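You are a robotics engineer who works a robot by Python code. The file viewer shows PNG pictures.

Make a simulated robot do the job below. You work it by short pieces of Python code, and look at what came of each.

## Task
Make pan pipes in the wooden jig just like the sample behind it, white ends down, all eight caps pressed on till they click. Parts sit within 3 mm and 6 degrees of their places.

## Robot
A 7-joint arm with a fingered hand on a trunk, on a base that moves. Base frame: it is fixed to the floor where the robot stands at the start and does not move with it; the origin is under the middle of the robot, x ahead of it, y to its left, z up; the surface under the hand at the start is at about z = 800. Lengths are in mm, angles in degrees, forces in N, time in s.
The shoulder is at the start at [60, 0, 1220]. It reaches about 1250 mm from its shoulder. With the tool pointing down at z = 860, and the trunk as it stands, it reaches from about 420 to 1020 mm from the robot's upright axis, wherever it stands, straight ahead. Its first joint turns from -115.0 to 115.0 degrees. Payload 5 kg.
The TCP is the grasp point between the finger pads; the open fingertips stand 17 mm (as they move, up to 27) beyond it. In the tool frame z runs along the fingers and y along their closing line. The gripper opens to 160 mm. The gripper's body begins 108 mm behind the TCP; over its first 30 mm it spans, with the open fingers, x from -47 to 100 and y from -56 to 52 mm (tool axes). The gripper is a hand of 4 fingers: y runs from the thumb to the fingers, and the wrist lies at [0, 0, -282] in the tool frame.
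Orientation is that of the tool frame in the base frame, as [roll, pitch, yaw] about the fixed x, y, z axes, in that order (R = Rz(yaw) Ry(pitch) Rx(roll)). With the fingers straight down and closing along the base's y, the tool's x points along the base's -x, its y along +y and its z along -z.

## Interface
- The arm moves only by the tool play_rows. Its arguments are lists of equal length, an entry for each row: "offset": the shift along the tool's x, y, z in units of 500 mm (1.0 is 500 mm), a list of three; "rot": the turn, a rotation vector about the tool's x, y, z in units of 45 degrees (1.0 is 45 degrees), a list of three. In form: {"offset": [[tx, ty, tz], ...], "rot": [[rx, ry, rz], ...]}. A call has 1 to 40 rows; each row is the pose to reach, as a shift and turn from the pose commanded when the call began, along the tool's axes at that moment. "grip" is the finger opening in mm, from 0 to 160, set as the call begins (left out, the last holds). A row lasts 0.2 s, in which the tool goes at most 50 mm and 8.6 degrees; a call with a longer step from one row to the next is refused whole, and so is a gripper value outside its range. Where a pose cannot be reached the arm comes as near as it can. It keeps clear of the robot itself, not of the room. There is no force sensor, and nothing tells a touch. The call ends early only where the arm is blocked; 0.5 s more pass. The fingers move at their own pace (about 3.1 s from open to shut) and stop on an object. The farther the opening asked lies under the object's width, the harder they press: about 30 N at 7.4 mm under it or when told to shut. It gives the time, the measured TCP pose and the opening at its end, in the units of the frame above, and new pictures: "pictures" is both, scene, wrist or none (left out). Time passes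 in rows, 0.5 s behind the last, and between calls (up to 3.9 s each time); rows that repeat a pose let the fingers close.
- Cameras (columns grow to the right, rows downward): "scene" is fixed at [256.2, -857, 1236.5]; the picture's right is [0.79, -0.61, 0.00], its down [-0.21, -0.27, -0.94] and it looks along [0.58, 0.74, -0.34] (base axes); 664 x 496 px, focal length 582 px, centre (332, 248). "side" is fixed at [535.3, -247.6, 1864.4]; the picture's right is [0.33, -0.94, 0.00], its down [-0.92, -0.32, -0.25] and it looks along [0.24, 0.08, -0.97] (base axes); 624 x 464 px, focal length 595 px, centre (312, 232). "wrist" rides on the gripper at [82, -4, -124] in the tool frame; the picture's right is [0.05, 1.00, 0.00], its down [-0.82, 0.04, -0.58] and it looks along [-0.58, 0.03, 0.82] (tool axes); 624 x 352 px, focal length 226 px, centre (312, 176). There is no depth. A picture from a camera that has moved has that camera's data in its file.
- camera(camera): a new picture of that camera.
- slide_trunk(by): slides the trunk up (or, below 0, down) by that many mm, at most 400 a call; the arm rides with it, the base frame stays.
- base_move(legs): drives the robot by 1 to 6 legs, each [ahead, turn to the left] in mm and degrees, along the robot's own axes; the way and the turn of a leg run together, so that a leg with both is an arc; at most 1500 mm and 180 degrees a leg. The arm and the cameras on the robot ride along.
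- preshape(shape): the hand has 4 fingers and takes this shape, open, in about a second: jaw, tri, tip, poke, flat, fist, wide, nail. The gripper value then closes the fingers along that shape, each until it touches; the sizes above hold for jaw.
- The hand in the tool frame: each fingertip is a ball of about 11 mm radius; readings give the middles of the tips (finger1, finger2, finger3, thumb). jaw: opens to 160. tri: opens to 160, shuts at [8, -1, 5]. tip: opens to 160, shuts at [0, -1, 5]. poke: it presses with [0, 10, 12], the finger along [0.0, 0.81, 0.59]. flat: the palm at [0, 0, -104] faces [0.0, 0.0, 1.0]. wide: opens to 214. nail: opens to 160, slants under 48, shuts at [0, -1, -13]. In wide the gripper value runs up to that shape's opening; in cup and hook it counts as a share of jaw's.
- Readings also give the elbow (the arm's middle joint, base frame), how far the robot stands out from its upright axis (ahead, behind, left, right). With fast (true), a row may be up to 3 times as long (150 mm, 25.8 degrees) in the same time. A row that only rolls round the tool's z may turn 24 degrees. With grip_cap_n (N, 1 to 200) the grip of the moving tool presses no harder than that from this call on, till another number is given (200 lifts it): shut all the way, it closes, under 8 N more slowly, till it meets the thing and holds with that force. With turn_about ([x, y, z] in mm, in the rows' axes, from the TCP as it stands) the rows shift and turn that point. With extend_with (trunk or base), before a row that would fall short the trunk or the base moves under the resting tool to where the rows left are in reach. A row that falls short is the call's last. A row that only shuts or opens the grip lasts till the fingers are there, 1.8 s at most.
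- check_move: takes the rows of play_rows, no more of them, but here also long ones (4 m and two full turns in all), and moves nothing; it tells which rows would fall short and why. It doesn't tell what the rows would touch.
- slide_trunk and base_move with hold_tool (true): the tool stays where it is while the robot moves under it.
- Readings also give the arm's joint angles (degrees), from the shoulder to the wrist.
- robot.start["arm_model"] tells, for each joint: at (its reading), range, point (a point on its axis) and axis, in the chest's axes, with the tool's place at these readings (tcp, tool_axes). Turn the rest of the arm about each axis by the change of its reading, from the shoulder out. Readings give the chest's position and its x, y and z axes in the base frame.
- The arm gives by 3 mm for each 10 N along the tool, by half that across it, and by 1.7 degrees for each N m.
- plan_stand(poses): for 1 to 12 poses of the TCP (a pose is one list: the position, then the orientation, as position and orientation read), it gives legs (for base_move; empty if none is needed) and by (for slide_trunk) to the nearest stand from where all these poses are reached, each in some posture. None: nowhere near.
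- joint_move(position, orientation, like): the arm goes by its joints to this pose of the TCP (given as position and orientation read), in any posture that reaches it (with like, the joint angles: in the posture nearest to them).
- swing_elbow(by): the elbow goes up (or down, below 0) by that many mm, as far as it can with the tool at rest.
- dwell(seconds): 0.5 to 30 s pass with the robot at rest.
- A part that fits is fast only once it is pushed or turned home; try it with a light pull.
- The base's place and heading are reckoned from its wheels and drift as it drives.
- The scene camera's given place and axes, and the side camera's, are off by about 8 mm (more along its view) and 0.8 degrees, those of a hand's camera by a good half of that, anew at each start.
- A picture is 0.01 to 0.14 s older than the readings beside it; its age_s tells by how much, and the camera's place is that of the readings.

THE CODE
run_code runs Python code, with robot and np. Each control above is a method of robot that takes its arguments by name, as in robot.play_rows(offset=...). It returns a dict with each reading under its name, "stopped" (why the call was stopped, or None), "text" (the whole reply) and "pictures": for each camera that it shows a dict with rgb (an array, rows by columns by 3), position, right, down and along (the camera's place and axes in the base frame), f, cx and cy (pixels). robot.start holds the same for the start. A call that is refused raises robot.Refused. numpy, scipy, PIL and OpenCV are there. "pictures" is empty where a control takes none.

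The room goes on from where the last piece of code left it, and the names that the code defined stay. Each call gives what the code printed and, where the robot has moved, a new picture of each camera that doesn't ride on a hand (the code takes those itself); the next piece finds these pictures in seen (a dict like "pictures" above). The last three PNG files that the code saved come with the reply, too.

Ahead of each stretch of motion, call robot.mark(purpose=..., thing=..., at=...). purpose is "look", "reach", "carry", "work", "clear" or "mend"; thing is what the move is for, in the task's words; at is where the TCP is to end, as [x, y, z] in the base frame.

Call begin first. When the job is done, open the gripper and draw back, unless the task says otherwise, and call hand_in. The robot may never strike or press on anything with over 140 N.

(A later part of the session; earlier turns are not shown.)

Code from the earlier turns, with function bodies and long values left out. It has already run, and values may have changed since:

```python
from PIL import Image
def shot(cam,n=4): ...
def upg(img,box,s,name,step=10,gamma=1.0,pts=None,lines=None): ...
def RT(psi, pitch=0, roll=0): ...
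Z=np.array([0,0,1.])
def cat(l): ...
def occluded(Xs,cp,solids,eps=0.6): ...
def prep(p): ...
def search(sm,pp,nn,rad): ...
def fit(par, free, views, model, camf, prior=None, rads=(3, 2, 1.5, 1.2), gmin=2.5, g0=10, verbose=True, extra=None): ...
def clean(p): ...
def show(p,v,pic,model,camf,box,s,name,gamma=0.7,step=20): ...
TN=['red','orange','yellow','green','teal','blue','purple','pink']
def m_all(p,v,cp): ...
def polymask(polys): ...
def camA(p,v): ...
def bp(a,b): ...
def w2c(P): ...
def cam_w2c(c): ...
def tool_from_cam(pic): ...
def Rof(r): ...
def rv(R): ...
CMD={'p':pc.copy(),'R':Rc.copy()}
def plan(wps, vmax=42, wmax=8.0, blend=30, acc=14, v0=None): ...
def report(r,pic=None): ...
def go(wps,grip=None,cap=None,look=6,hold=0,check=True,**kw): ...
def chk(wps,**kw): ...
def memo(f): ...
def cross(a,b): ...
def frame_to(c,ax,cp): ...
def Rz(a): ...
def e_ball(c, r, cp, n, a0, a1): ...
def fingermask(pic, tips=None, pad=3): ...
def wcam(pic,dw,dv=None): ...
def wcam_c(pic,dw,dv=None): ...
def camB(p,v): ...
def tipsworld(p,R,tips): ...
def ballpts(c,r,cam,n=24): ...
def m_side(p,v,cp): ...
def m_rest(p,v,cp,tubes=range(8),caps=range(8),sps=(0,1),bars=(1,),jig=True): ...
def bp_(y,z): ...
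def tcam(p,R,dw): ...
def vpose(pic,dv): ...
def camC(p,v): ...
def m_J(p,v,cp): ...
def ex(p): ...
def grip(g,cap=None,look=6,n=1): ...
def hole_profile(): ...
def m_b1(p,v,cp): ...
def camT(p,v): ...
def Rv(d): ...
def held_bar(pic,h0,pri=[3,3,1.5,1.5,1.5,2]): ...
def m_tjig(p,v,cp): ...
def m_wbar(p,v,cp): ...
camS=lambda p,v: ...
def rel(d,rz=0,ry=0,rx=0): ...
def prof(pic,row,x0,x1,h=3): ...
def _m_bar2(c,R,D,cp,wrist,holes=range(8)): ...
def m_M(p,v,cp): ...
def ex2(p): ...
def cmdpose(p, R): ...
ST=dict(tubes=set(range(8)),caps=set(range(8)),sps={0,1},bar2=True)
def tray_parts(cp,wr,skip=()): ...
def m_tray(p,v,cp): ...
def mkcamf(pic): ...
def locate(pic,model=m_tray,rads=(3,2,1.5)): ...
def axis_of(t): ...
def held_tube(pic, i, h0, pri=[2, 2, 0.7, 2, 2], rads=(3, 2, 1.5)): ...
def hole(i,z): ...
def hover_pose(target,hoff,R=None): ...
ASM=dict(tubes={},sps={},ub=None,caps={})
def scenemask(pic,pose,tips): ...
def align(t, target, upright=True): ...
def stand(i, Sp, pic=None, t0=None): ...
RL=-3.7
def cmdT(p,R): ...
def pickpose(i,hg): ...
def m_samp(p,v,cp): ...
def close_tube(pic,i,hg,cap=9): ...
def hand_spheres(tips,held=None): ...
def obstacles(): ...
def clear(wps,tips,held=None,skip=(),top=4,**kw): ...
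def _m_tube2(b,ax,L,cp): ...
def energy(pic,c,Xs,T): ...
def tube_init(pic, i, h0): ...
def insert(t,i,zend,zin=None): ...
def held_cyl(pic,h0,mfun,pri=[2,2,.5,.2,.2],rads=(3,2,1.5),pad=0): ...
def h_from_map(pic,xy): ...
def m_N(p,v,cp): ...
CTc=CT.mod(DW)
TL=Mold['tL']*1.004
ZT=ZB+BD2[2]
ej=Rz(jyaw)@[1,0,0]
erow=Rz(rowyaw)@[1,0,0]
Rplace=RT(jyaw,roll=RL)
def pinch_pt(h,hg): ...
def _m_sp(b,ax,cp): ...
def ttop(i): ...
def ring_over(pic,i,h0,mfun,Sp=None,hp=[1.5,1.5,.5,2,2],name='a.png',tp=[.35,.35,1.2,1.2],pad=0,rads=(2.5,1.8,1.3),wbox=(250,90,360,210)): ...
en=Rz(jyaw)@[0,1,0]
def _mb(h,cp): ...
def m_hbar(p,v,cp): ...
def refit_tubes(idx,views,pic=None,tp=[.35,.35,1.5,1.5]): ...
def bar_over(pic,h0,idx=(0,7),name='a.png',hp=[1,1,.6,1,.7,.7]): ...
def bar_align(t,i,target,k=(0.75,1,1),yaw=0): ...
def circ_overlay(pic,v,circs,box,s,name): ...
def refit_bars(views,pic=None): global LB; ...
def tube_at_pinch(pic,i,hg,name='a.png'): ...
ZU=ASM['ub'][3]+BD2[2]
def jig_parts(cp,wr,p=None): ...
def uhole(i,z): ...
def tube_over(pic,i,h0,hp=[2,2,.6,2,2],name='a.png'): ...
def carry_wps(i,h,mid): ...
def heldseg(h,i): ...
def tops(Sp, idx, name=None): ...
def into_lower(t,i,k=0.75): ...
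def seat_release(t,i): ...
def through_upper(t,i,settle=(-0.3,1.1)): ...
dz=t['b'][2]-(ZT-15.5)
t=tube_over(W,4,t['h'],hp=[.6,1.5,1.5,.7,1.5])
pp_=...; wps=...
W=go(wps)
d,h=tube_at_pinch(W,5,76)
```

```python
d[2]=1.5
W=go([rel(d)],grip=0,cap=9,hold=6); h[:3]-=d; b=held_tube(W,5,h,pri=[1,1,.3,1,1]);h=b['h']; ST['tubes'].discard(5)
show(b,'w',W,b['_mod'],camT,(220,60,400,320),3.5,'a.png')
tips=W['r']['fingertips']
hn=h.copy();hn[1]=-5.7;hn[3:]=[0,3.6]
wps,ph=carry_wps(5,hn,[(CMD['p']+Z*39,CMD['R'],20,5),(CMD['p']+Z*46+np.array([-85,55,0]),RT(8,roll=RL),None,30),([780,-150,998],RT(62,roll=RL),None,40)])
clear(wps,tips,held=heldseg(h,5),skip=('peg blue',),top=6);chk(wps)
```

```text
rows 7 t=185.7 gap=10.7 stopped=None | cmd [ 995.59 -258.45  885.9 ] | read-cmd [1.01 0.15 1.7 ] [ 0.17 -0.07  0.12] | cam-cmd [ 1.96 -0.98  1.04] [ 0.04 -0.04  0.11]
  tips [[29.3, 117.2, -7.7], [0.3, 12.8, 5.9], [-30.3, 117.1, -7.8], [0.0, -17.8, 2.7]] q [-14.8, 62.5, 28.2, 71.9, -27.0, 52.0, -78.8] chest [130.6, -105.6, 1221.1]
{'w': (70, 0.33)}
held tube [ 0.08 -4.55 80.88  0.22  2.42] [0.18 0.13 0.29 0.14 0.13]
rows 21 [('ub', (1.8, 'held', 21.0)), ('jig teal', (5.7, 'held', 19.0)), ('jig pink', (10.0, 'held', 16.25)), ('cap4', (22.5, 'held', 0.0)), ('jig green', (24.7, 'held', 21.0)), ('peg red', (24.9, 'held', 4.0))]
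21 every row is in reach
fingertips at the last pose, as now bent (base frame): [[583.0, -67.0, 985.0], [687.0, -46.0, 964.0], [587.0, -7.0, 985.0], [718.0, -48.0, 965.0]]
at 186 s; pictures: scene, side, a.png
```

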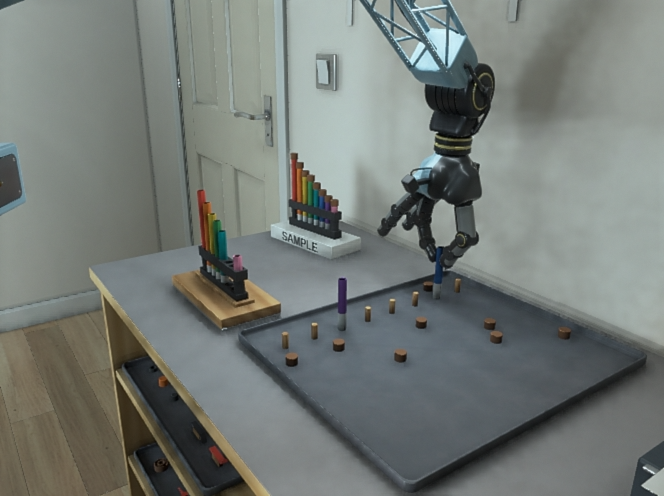

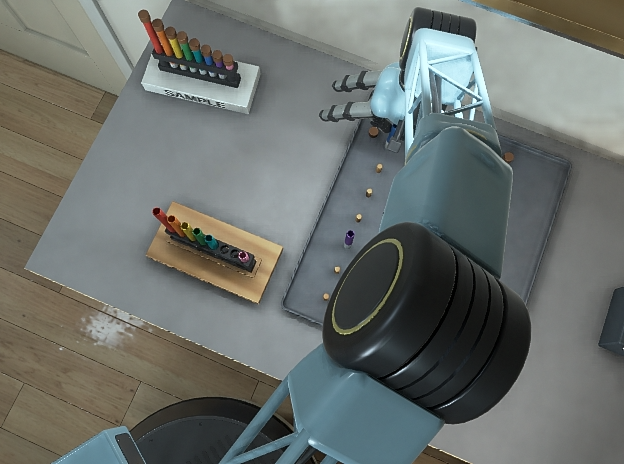

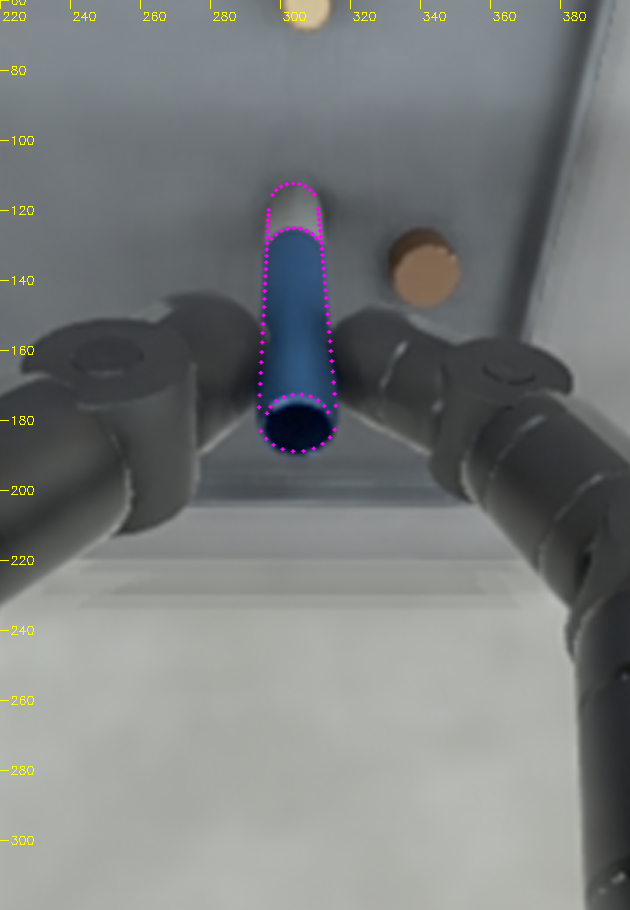

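```python
robot.mark(purpose='carry',thing='blue tube',at=ph.tolist())
W=go(wps); h=tube_init(W,5,h); print(h); t=tube_over(W,5,h)
```

```text
rows 21 t=190.3 gap=8.6 stopped=None | cmd [701.07 -47.83 967.73] | read-cmd [0.03 1.13 1.97] [0.19 0.13 0.13] | cam-cmd [0.3  2.05 0.35] [0.16 0.12 0.09]
  tips [[30.0, 93.7, 5.1], [0.3, 12.8, 5.9], [-29.4, 94.6, 4.0], [-0.1, -18.1, 4.0]] q [-9.2, 41.2, 50.3, 120.9, -45.1, 43.6, -125.3] chest [130.7, -105.5, 1221.2]
[ 0.32 -5.97 80.88 -1.    3.75]
{'w': (211, 0.21), 's': (223, 0.25)}
true-cmd [-0.68  0.57  1.57  0.13  0.22  0.02] held [ 0.74 -4.78 80.62 -0.92  2.67]
upper hole rel lower [-0.16 -0.57] | foot rel upper hole [-1.28  0.73  5.14] rel lower [-1.43  0.16 46.45] lean [ 0.89 -1.11]
at 190 s; pictures: scene, side, a.png
```

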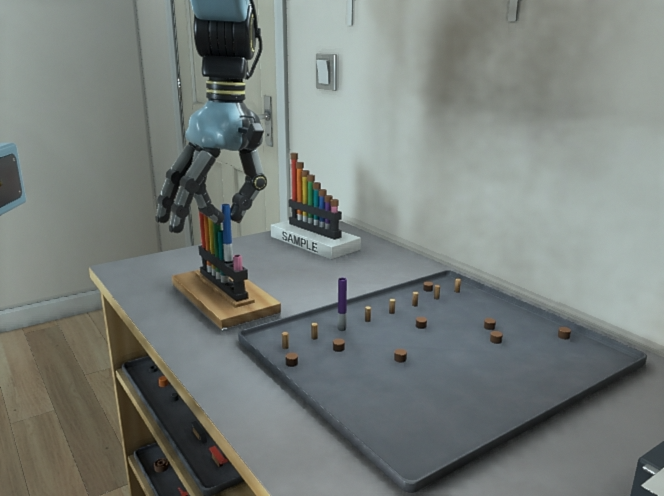

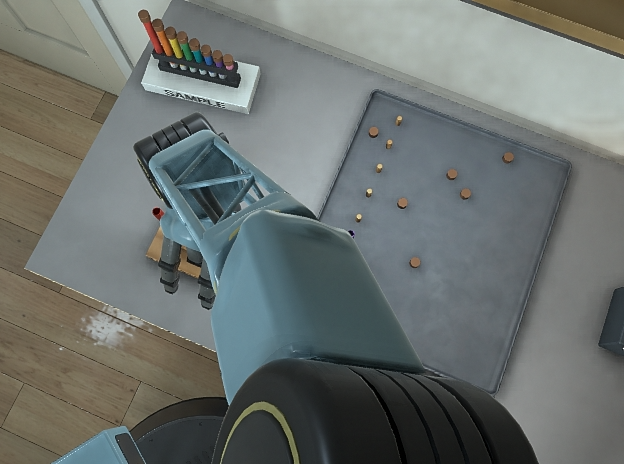

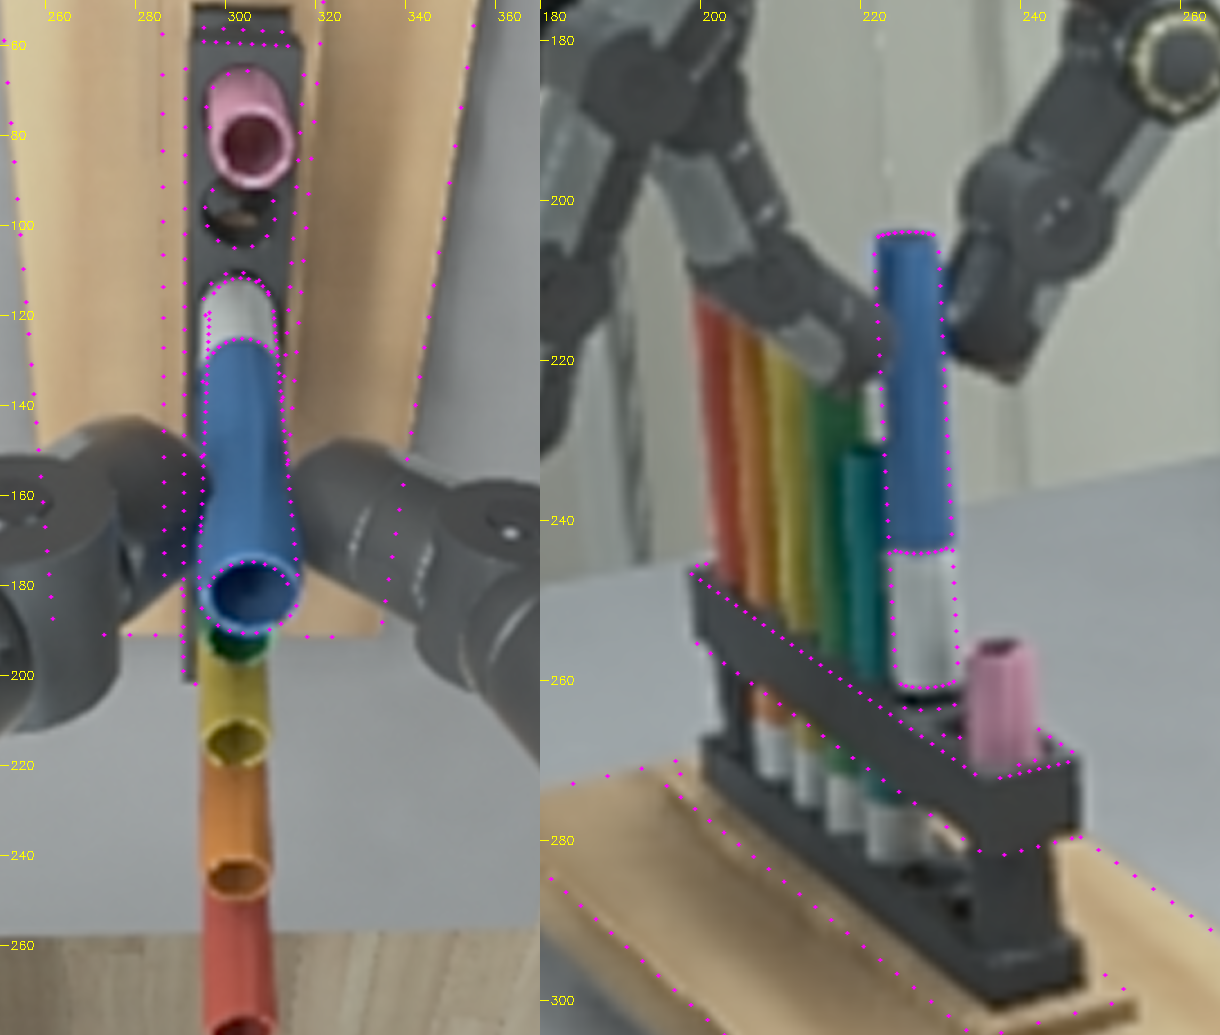

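```python
W=through_upper(t,5,settle=(-0.5,1.1))
t=tube_over(W,5,t['h'],hp=[.6,1.5,.3,.7,1.5])
```

```text
rows 7 t=192.1 gap=8.6 stopped=None | cmd [699.81 -48.05 924.28] | read-cmd [-1.51  0.05  1.72] [0.1  0.15 0.03] | cam-cmd [-0.02  0.89  0.13] [0.11 0.2  0.06]
  tips [[30.0, 93.7, 5.1], [0.3, 12.8, 5.9], [-29.4, 94.6, 4.0], [-0.1, -18.1, 4.0]] q [-12.1, 44.1, 45.6, 122.0, -50.4, 38.0, -121.5] chest [130.6, -105.6, 1221.2]
{'w': (167, 0.17), 's': (188, 0.21)}
true-cmd [-0.48 -0.22  0.5   0.05  0.22  0.04] held [ 0.37 -4.62 80.57 -0.74  2.91]
upper hole rel lower [-0.21 -0.53] | foot rel upper hole [ -0.81   0.24 -39.31] rel lower [-1.02 -0.29  1.99] lean [-0.1   0.25]
at 192 s; pictures: scene, side, a.png
```

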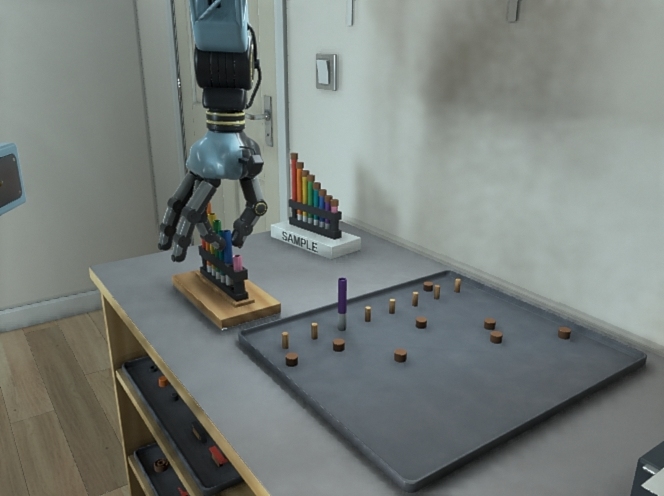

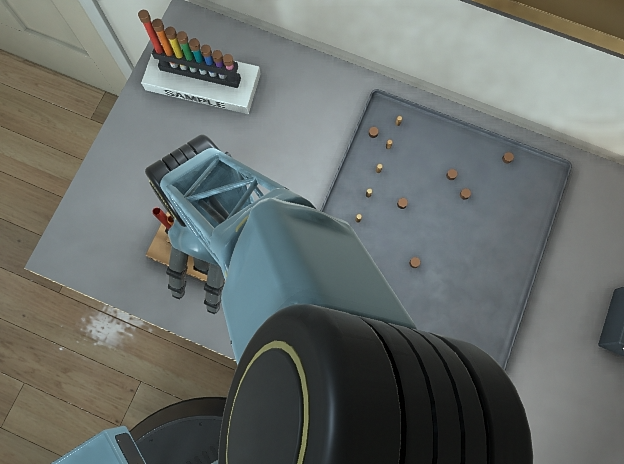

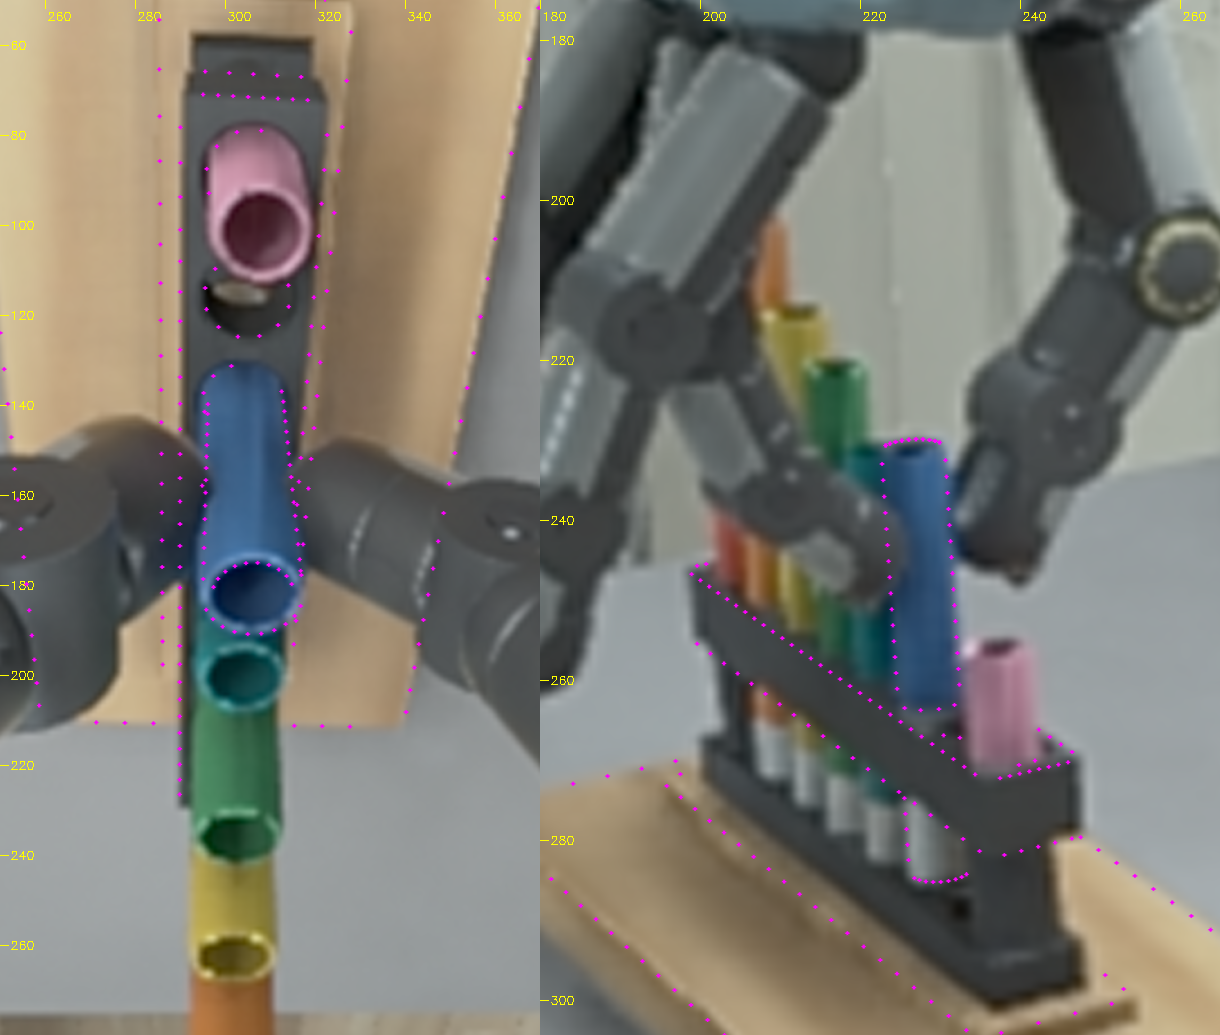

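```python
def finish_tube(t,i,k=0.75):
    dxy=np.r_[k*(hole(i,0)-t['b'])[:2],0];dz=t['b'][2]-(ZT-15.5);hz=t['h'][2];p=CMD['p']+dxy
    wps=[(p-Z*0.4,CMD['R'],3,0.3)] if np.linalg.norm(dxy)>0.4 else []
    W=go(wps+[(p-Z*6,CMD['R'],3.5,0),(p-Z*dz,CMD['R'],6)])
    t=tube_over(W,i,t['h'],hp=[.6,1.5,1.5,.7,1.5])
    ok=abs(t['h'][2]-hz)<1.2 and t['b'][2]<ZT-14
    if ok:
        robot.mark(purpose='clear',thing=TN[i]+' tube',at=CMD['p'].tolist())
        W=grip(38,cap=200);ASM['tubes'][i]=np.r_[hole(i,0)[:2],0,0];tops(shot('scene',8)[0],sorted(ASM['tubes']))
    return ok,W,t
ok,W,t=finish_tube(t,5)
if ok:
    tips=W['r']['fingertips']
    pp_,Rp=pickpose(6,74);print(pp_,CMD['p'])
    wps=[(CMD['p']-ej*35+Z*45,CMD['R'],30,30),([750,-160,962],RT(35,roll=RL),None,50),(pp_-erow*8+Z*42,Rp,None,25),(pp_,Rp,14)]
    clear(wps,tips,top=6);chk(wps)
```

```text
rows 4 t=193.4 gap=8.6 stopped=None | cmd [699.65 -47.27 906.79] | read-cmd [-0.85  0.57  2.01] [0.1  0.15 0.03] | cam-cmd [ 0.18  1.77 -0.22] [-0.05  0.11  0.02]
  tips [[30.0, 93.7, 5.1], [0.3, 12.8, 5.9], [-29.4, 94.6, 4.0], [-0.1, -18.1, 4.0]] q [-13.5, 45.4, 43.8, 122.0, -52.2, 36.6, -120.0] chest [130.6, -105.5, 1221.2]
{'w': (156, 0.16), 's': (163, 0.25)}
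true-cmd [-0.81  0.45  1.17  0.06  0.2   0.05] held [ 0.32 -4.67 80.34 -0.67  2.9 ]
upper hole rel lower [-0.02 -0.72] | foot rel upper hole [  0.47   0.94 -55.91] rel lower [  0.45   0.22 -14.61] lean [-0.2   0.26]
t=195.2 gap=36.1 stopped=None | cmd [699.65 -47.27 906.79] | read-cmd [-0.65  0.67  1.81] [0.1  0.15 0.03] | cam-cmd [ 0.18  1.9  -0.1 ] [-0.03  0.11  0.02]
  tips [[30.0, 122.6, -14.0], [0.0, 28.8, 6.2], [-29.6, 122.8, -14.2], [0.2, -32.0, 4.1]] q [-13.5, 45.4, 43.8, 121.9, -52.2, 36.6, -120.0] chest [130.6, -105.6, 1221.1]
top (across, up) rel expected {'red': [0.3, 0.1], 'orange': [0.2, -3.9], 'yellow': [0.3, -0.4], 'green': [-0.8, -0.2], 'teal': [0.1, 0.7], 'blue': [-1.2, -0.4], 'pink': [1.8, 0.1]}
[ 789.98 -241.05  885.43] [699.65 -47.27 906.79]
rows 18 [('jig blue', (10.3, 'thumb', 0.25)), ('tray purple', (10.9, 'thumb', 17.25)), ('jig teal', (15.6, 'thumb', 0.0)), ('ub', (17.2, 'thumb', 0.0)), ('jig pink', (22.7, 'thumb', 1.5)), ('jig green', (28.3, 'thumb', 0.0))]
18 every row is in reach
fingertips at the last pose, as now bent (base frame): [[769.0, -116.0, 908.0], [791.0, -211.0, 882.0], [829.0, -121.0, 909.0], [786.0, -272.0, 881.0]]
at 195 s; pictures: scene, side, a.png
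```

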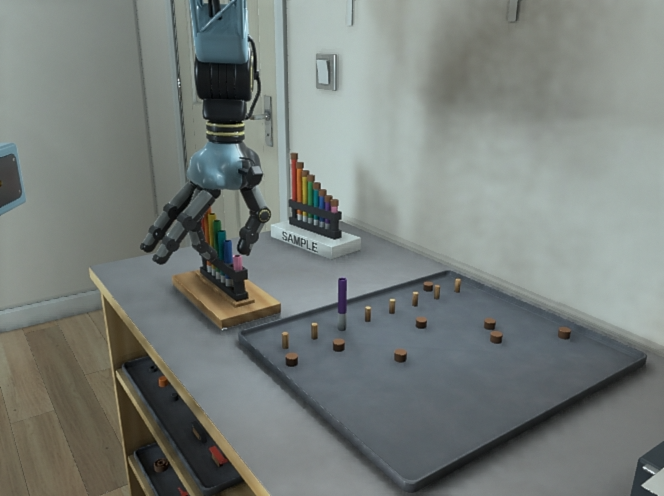

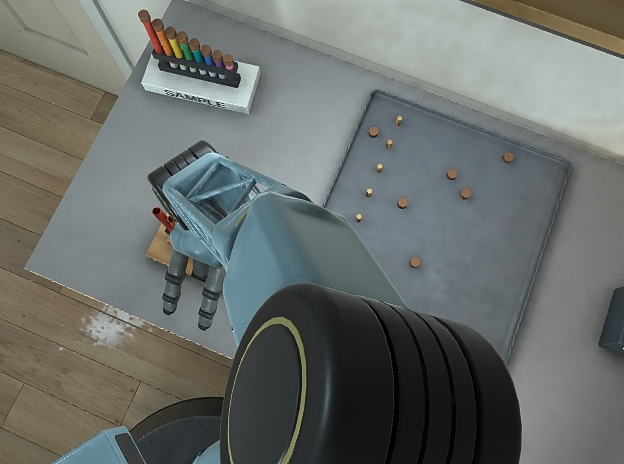

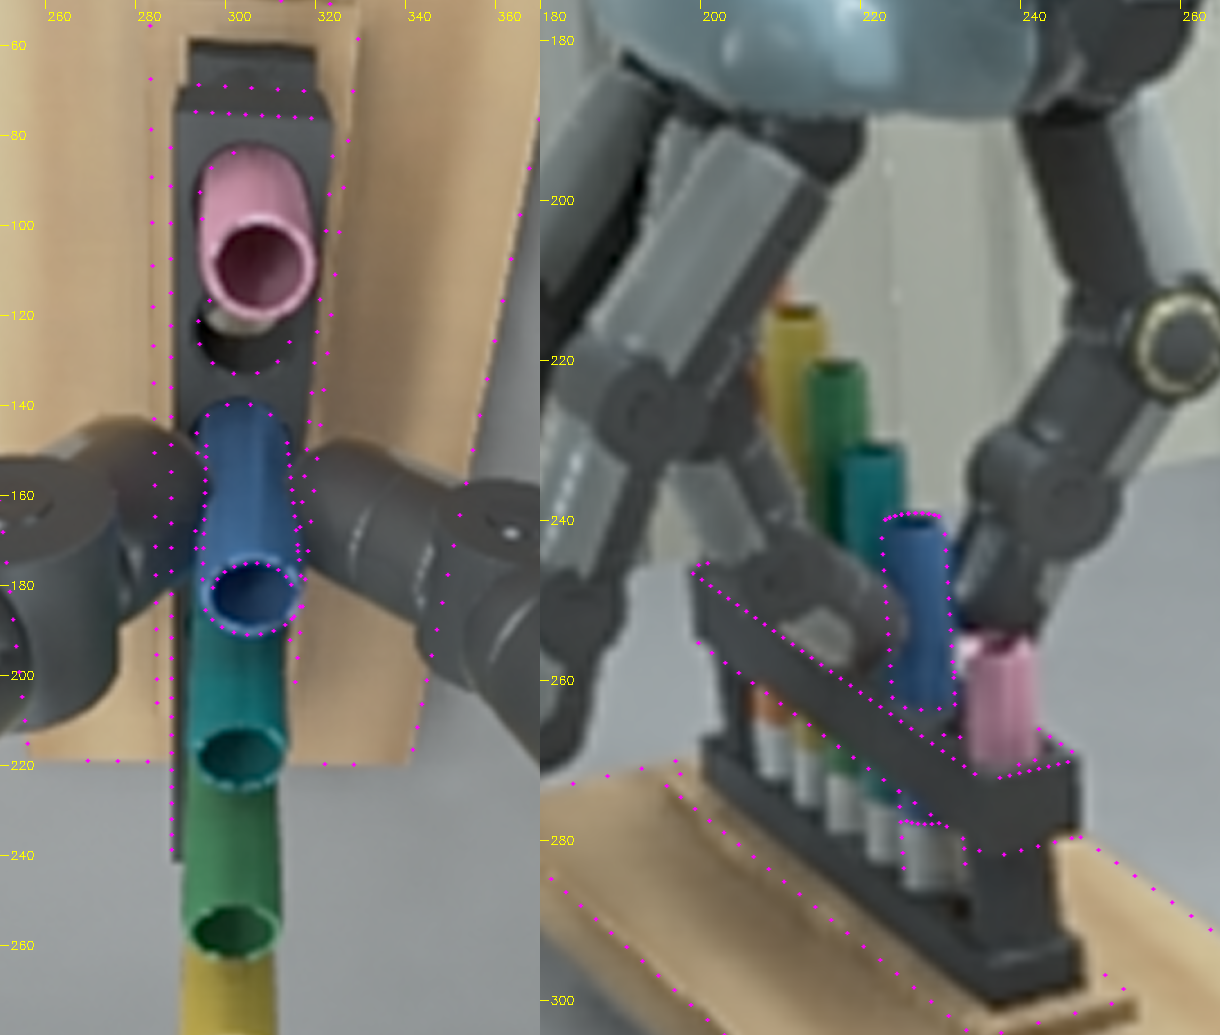

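```python
robot.mark(purpose='reach',thing='purple tube',at=pp_.tolist())
W=go(wps)
d,h=tube_at_pinch(W,6,74);print(d,h)
tops(shot('scene',8)[0],sorted(ASM['tubes']))
```

```text
rows 18 t=199.3 gap=36.1 stopped=None | cmd [ 789.98 -241.05  885.43] | read-cmd [ 0.32  0.15 -0.03] [ 0.07 -0.06  0.22] | cam-cmd [ 0.83 -0.43 -0.88] [-0.02 -0.11  0.17]
  tips [[30.6, 121.9, -12.2], [0.0, 28.8, 6.2], [-30.3, 125.0, -15.5], [0.2, -32.0, 4.1]] q [-9.3, 45.9, 25.0, 109.8, -28.6, 30.6, -72.4] chest [130.6, -105.6, 1221.2]
{'w': (119, 0.25)}
true-cmd [ 0.19 -0.43  0.56  0.06  0.07  0.08] [0.1  0.1  0.22 0.07 0.06 0.04]
{'w': (89, 0.42)}
held tube [ 1.58 -4.06 78.94 -0.33  3.51] [0.17 0.12 0.28 0.16 0.14]
map [1.3  1.1  0.43] direct [1.16 1.08 0.08]
[1.23 1.08 0.  ] [ 1.58 -4.06 78.94 -0.33  3.51]
top (across, up) rel expected {'red': [1.6, 0.6], 'orange': [0.3, -0.5], 'yellow': [0.3, -0.3], 'green': [-0.2, 0.1], 'teal': [0.2, -0.3], 'blue': [-0.9, -0.3], 'pink': [2.6, 0.4]}
at 199 s; pictures: scene, side, a.png
```

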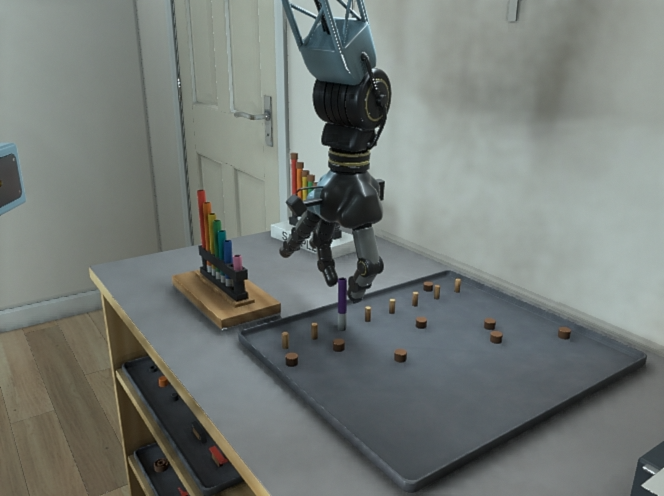

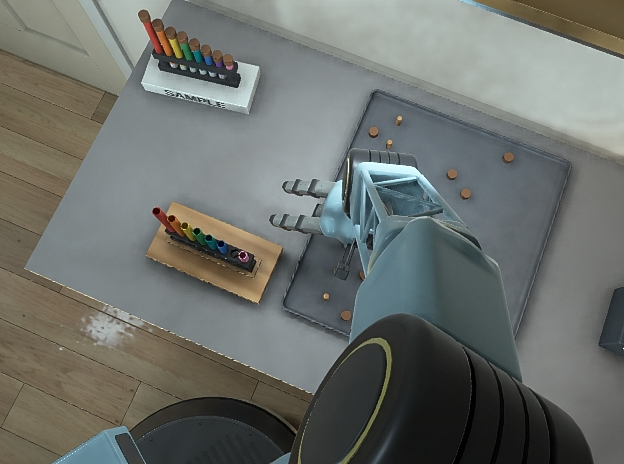

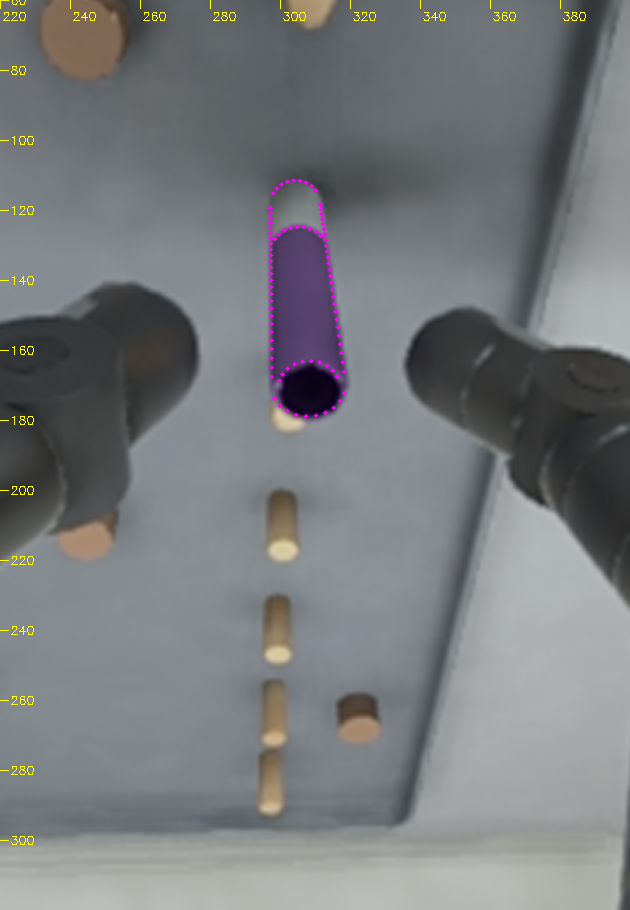

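```python
W=go([rel(d)],grip=0,cap=9,hold=6); h[:3]-=d; b=held_tube(W,6,h,pri=[1,1,.3,1,1]);h=b['h']; ST['tubes'].discard(6)
show(b,'w',W,b['_mod'],camT,(220,60,400,320),3.5,'a.png')
tips=W['r']['fingertips']
hn=h.copy();hn[1]=-5.3;hn[3:]=[0,3.6]
ph,Rh=hover_pose(uhole(6,ZU+4),hn[:3],Rplace)
zo=ttop(7)[2]+hn[2]+14
wps=[(CMD['p']+Z*44,CMD['R'],22,10),([765,-165,992],RT(45,roll=RL),None,40),(np.r_[ph[:2],zo]-ej*28,Rh,None,18),(np.r_[ph[:2],zo],Rh,20,7),(ph,Rh,14)]
clear(wps,tips,held=heldseg(h,6),skip=('peg purple',),top=6);chk(wps)
```

```text
rows 7 t=201.1 gap=10.5 stopped=None | cmd [ 788.84 -239.88  885.5 ] | read-cmd [-0.74  0.58  1.  ] [ 0.07 -0.06  0.22] | cam-cmd [ 0.87  0.38 -0.01] [-0.02 -0.07  0.23]
  tips [[29.5, 111.3, -3.9], [-0.3, 12.7, 5.9], [-30.1, 114.7, -7.5], [-0.3, -18.6, 4.1]] q [-9.3, 45.7, 25.0, 110.1, -28.6, 30.4, -72.2] chest [130.6, -105.6, 1221.1]
{'w': (71, 0.27)}
held tube [ 0.46 -5.25 78.85 -0.78  2.54] [0.2  0.13 0.29 0.21 0.15]
rows 19 [('ub', (1.7, 'held', 19.0)), ('jig blue', (5.2, 'held', 19.0)), ('jig pink', (5.4, 'held', 18.0)), ('jig teal', (24.0, 'held', 19.0)), ('peg orange', (39.3, 'held', 1.25)), ('jig green', (42.0, 'thumb', 19.0))]
19 every row is in reach
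fingertips at the last pose, as now bent (base frame): [[587.0, -86.0, 978.0], [686.0, -64.0, 962.0], [588.0, -26.0, 981.0], [718.0, -67.0, 962.0]]
at 201 s; pictures: scene, side, a.png
```

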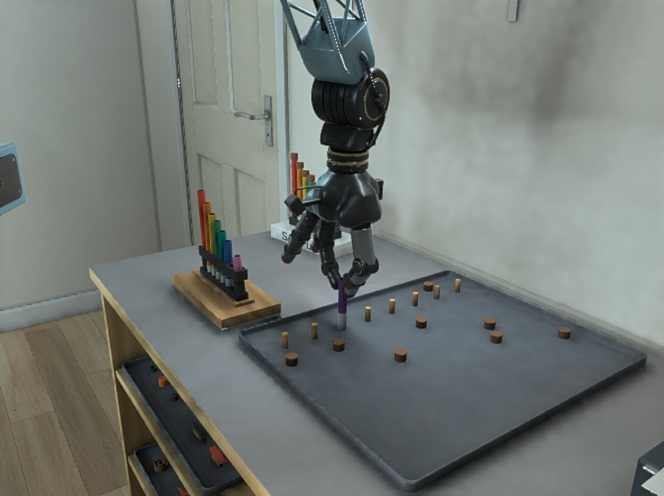

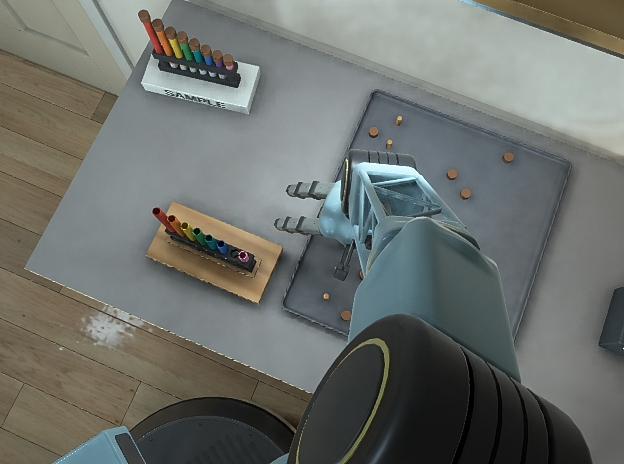

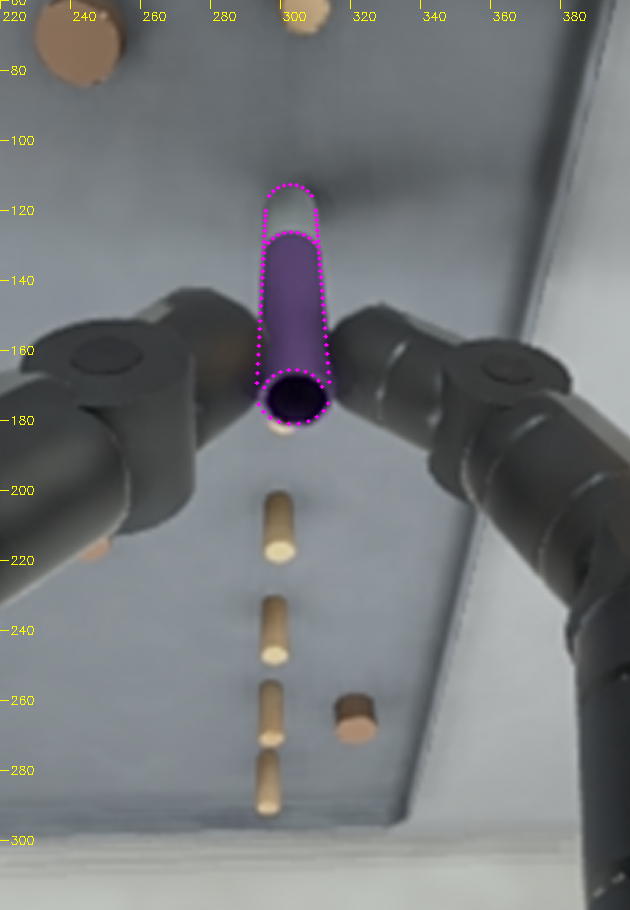

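```python
robot.mark(purpose='carry',thing='purple tube',at=ph.tolist())
W=go(wps); h=tube_init(W,6,h); print(h); t=tube_over(W,6,h)
```

```text
rows 19 t=205.3 gap=9.2 stopped=None | cmd [700.13 -66.29 965.69] | read-cmd [-0.13  2.29  1.51] [ 0.08  0.04 -0.27] | cam-cmd [0.16 2.5  0.14] [ 0.19  0.02 -0.18]
  tips [[30.1, 97.7, 4.4], [-0.3, 12.7, 5.9], [-29.7, 94.2, 3.8], [0.1, -17.9, 4.5]] q [-7.3, 41.2, 50.1, 121.4, -45.7, 43.2, -126.3] chest [130.6, -105.4, 1221.2]
[ 1.87 -5.84 78.85 -3.    3.75]
{'w': (182, 0.22), 's': (200, 0.27)}
true-cmd [-0.17  1.22  1.18  0.12  0.14 -0.33] held [ 1.89 -4.66 78.16 -2.38  2.88]
upper hole rel lower [ 0.01 -0.8 ] | foot rel upper hole [-1.43 -0.26  5.16] rel lower [-1.42 -1.06 46.46] lean [ 2.33 -0.83]
at 205 s; pictures: scene, side, a.png
```

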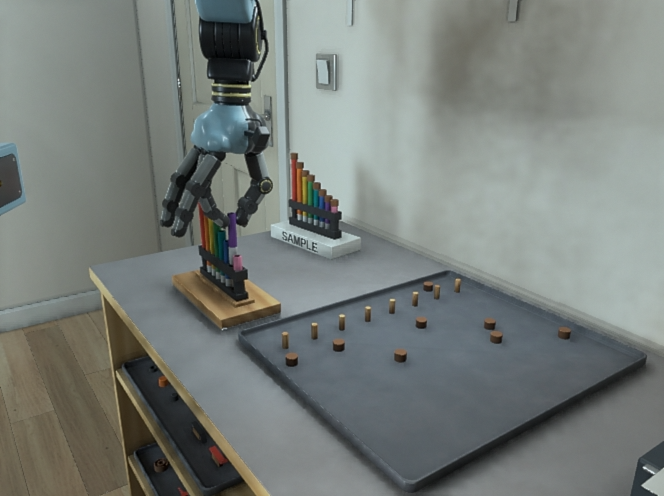

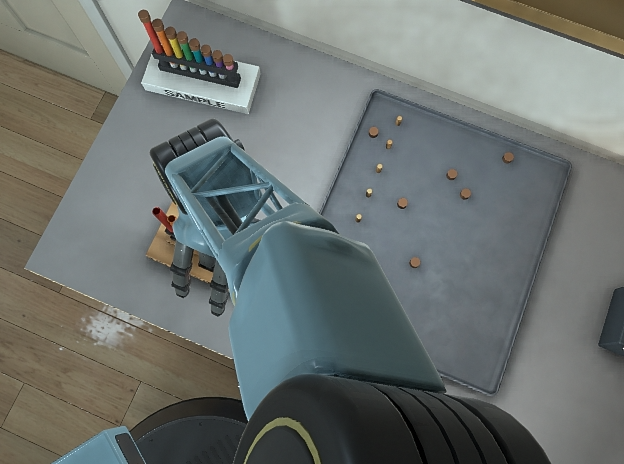

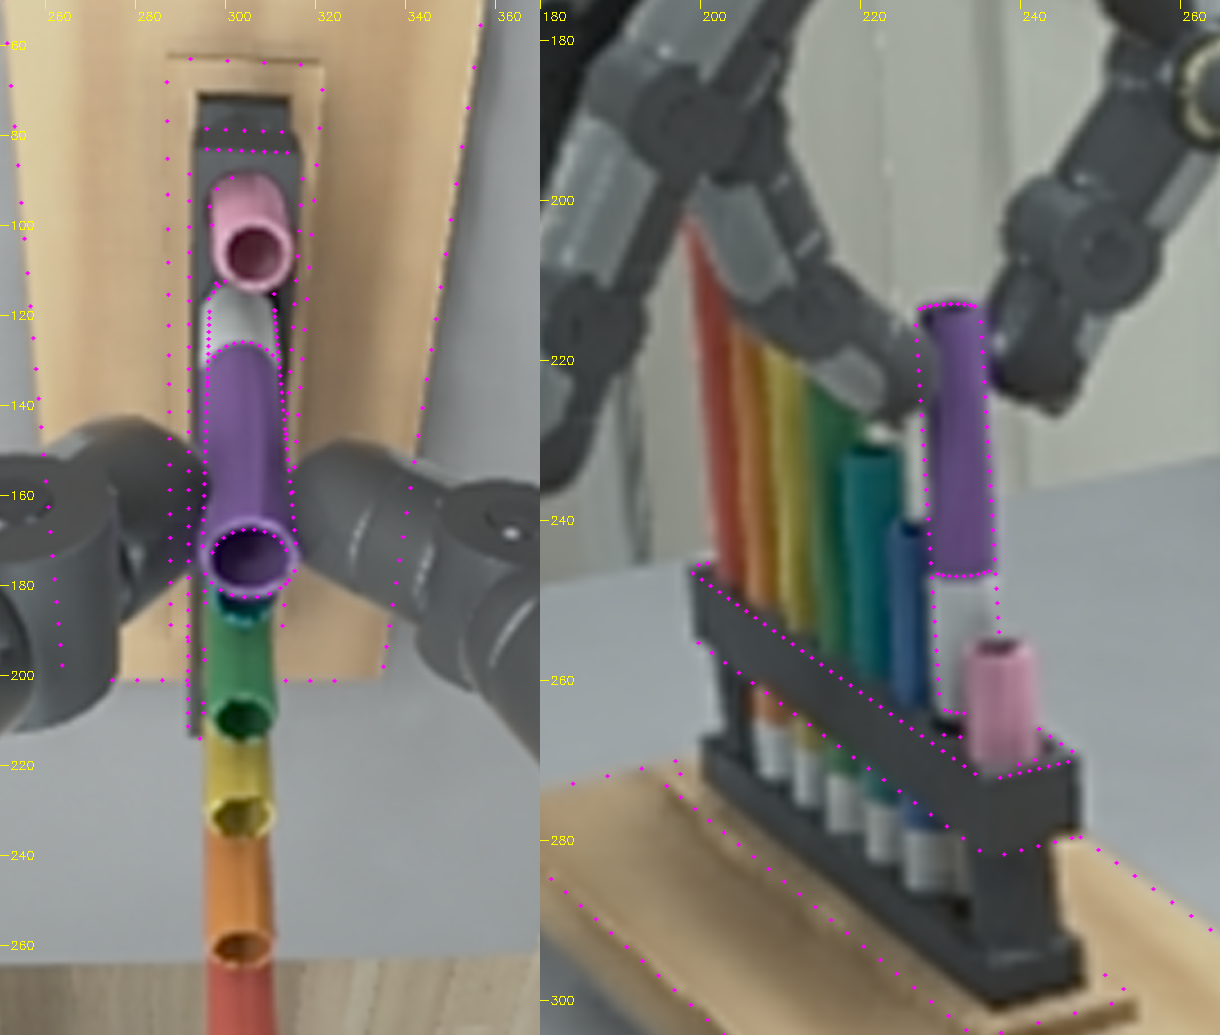

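```python
for h0 in [np.array([0.3,-5,78.7,-0.5,3]),np.array([1.0,-5,78.7,-1.5,3]),np.array([2.5,-5,78.7,-3,3])]:
    t2=tube_over(W,6,h0,hp=[2,2,.3,2,2])
```

```text
{'w': (184, 0.19), 's': (200, 0.26)}
true-cmd [-0.29  1.39  1.58  0.04  0.09 -0.34] held [ 0.57 -4.52 78.44 -0.18  2.72]
upper hole rel lower [ 0.13 -0.74] | foot rel upper hole [-0.17 -0.12  5.29] rel lower [-0.03 -0.86 46.6 ] lean [ 0.22 -0.93]
{'w': (182, 0.21), 's': (200, 0.27)}
true-cmd [-0.11  1.24  1.32  0.11  0.16 -0.33] held [ 1.8  -4.57 78.41 -2.42  2.78]
upper hole rel lower [ 0.06 -0.83] | foot rel upper hole [-1.37 -0.16  5.06] rel lower [-1.31 -0.99 46.36] lean [ 2.39 -0.96]
{'w': (182, 0.21), 's': (201, 0.27)}
true-cmd [-0.11  1.24  1.32  0.11  0.16 -0.33] held [ 1.86 -4.56 78.41 -2.49  2.76]
upper hole rel lower [ 0.06 -0.83] | foot rel upper hole [-1.43 -0.14  5.06] rel lower [-1.38 -0.98 46.36] lean [ 2.47 -0.98]
at 205 s; pictures: a.png
```

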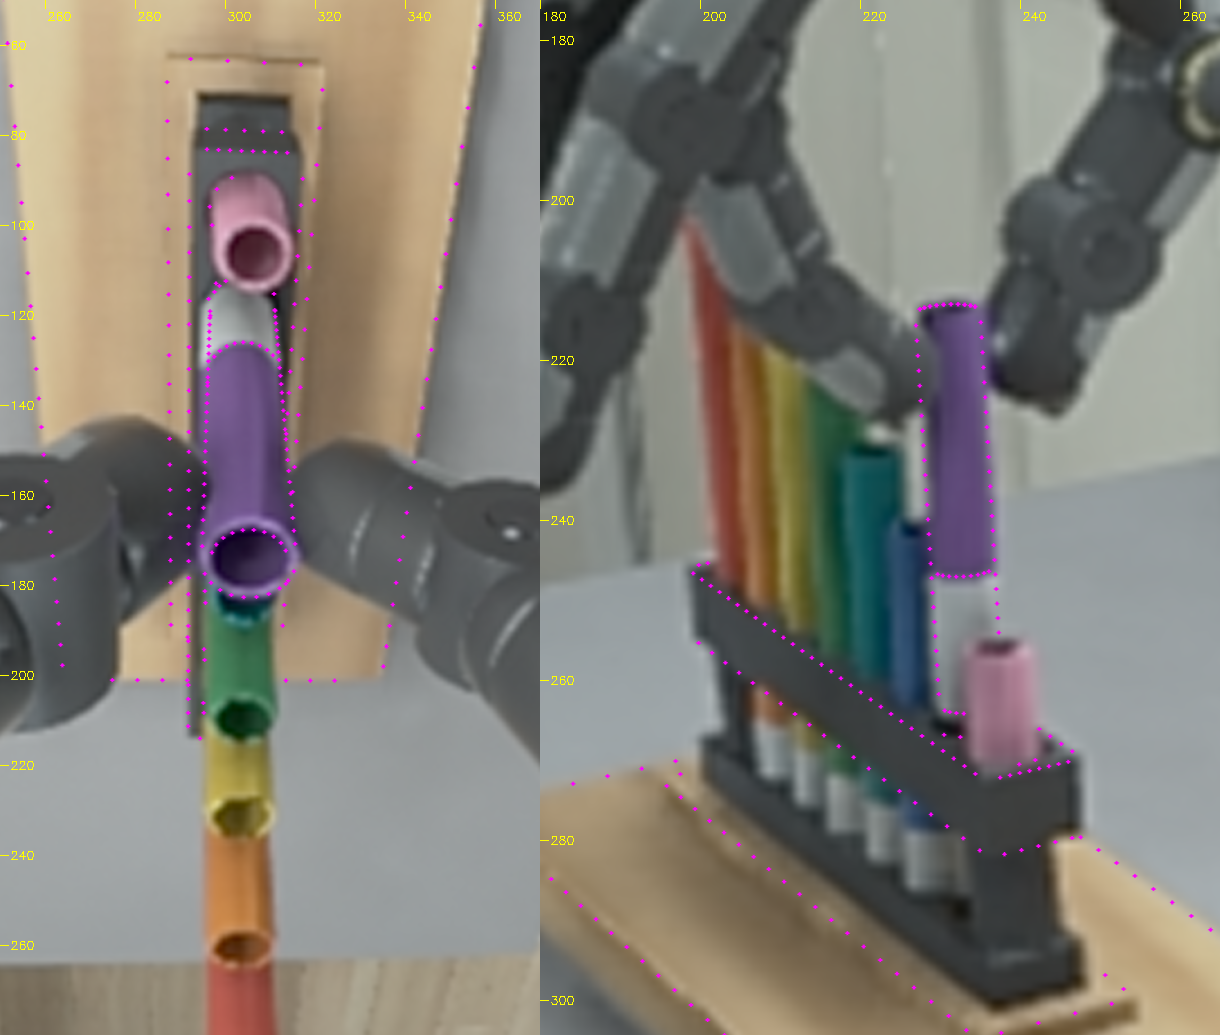

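```python
hA=np.array([0.57,-4.52,78.44,-0.18,2.72]);hB=np.array([1.83,-4.56,78.41,-2.45,2.77])
outs=[upg(W['avg'],(285,105,325,190),11,None,gamma=0.8)]
for hh in (hA,hB):
    l,_=_m_tube2(hh[:3],axis_of(hh[3:])*[1,1,-1],TL[6],CTc.pos);X,T=cat(l)
    outs.append(upg(W['avg'],(285,105,325,190),11,None,gamma=0.8,pts=CTc.proj(X)))
    print(energy(W,CTc,X,T))
Image.fromarray(np.hstack(outs)).save('a.png')
```

```text
4.107329
4.482892
at 205 s; pictures: a.png
```

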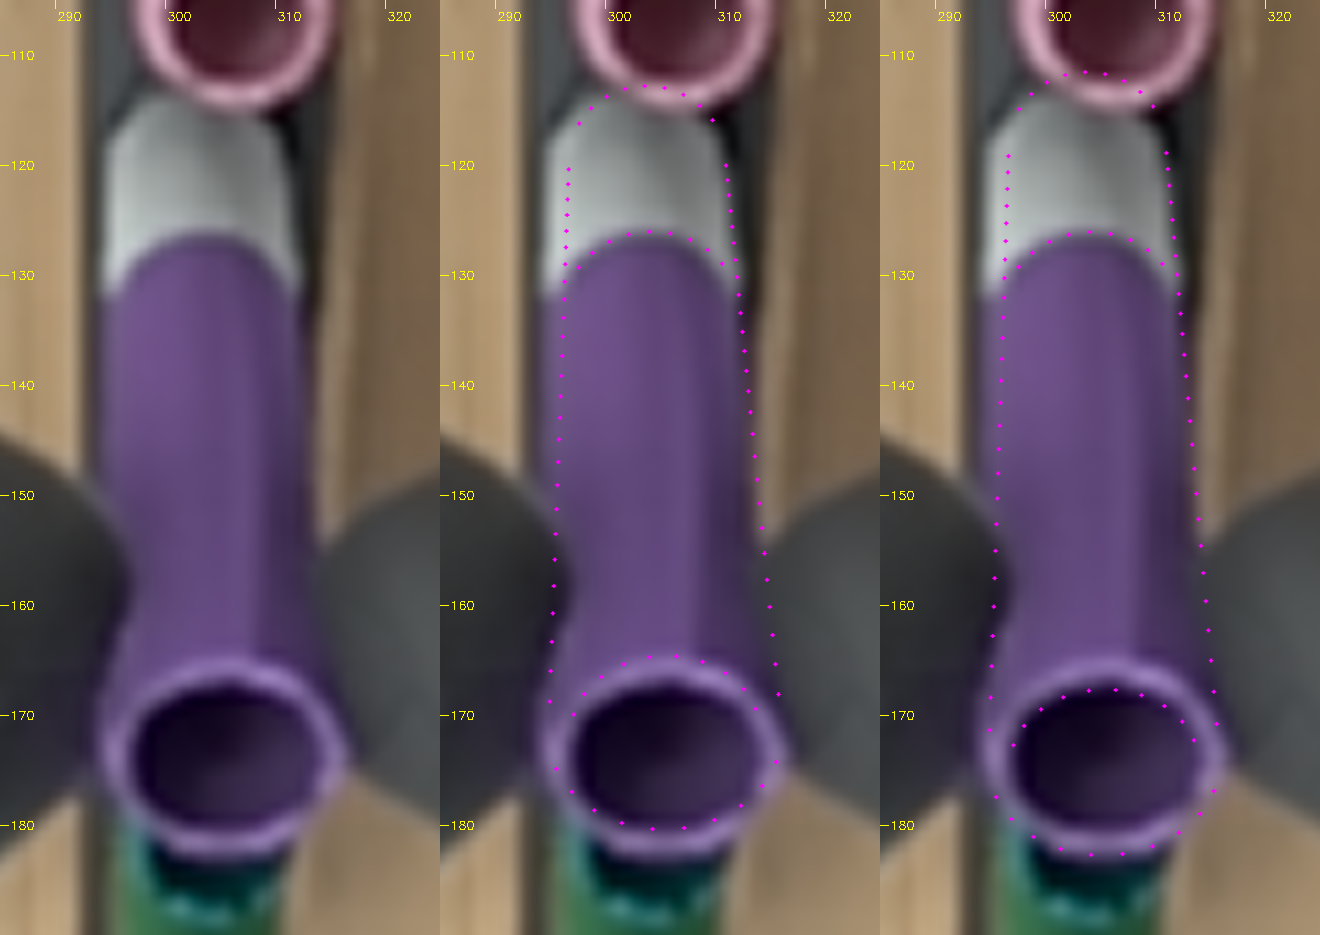

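```python
t=dict(t2);t['b']=t['b']-en*0.5+ej*0.15
W=through_upper(t,6,settle=(-0.4,0.7))
t=tube_over(W,6,t['h'],hp=[.6,1.5,.3,.7,1.5])
```

```text
rows 8 t=207.3 gap=9.2 stopped=None | cmd [697.79 -67.77 922.32] | read-cmd [-0.49  0.37 -0.22] [0.01 0.03 0.21] | cam-cmd [-0.36  1.46 -0.85] [-0.03 -0.11  0.19]
  tips [[30.1, 97.7, 4.4], [-0.3, 12.7, 5.9], [-29.7, 94.2, 3.8], [0.1, -17.9, 4.5]] q [-8.6, 44.4, 46.2, 123.0, -50.6, 36.6, -124.1] chest [130.7, -105.6, 1221.2]
{'w': (143, 0.16), 's': (164, 0.26)}
true-cmd [-0.37  0.62  0.23  0.01  0.24  0.03] held [ 1.96 -3.79 78.32 -2.51  2.22]
upper hole rel lower [ 0.31 -0.92] | foot rel upper hole [ -0.88   1.86 -39.28] rel lower [-0.56  0.94  2.02] lean [ 0.13 -0.59]
at 207 s; pictures: scene, side, a.png
```

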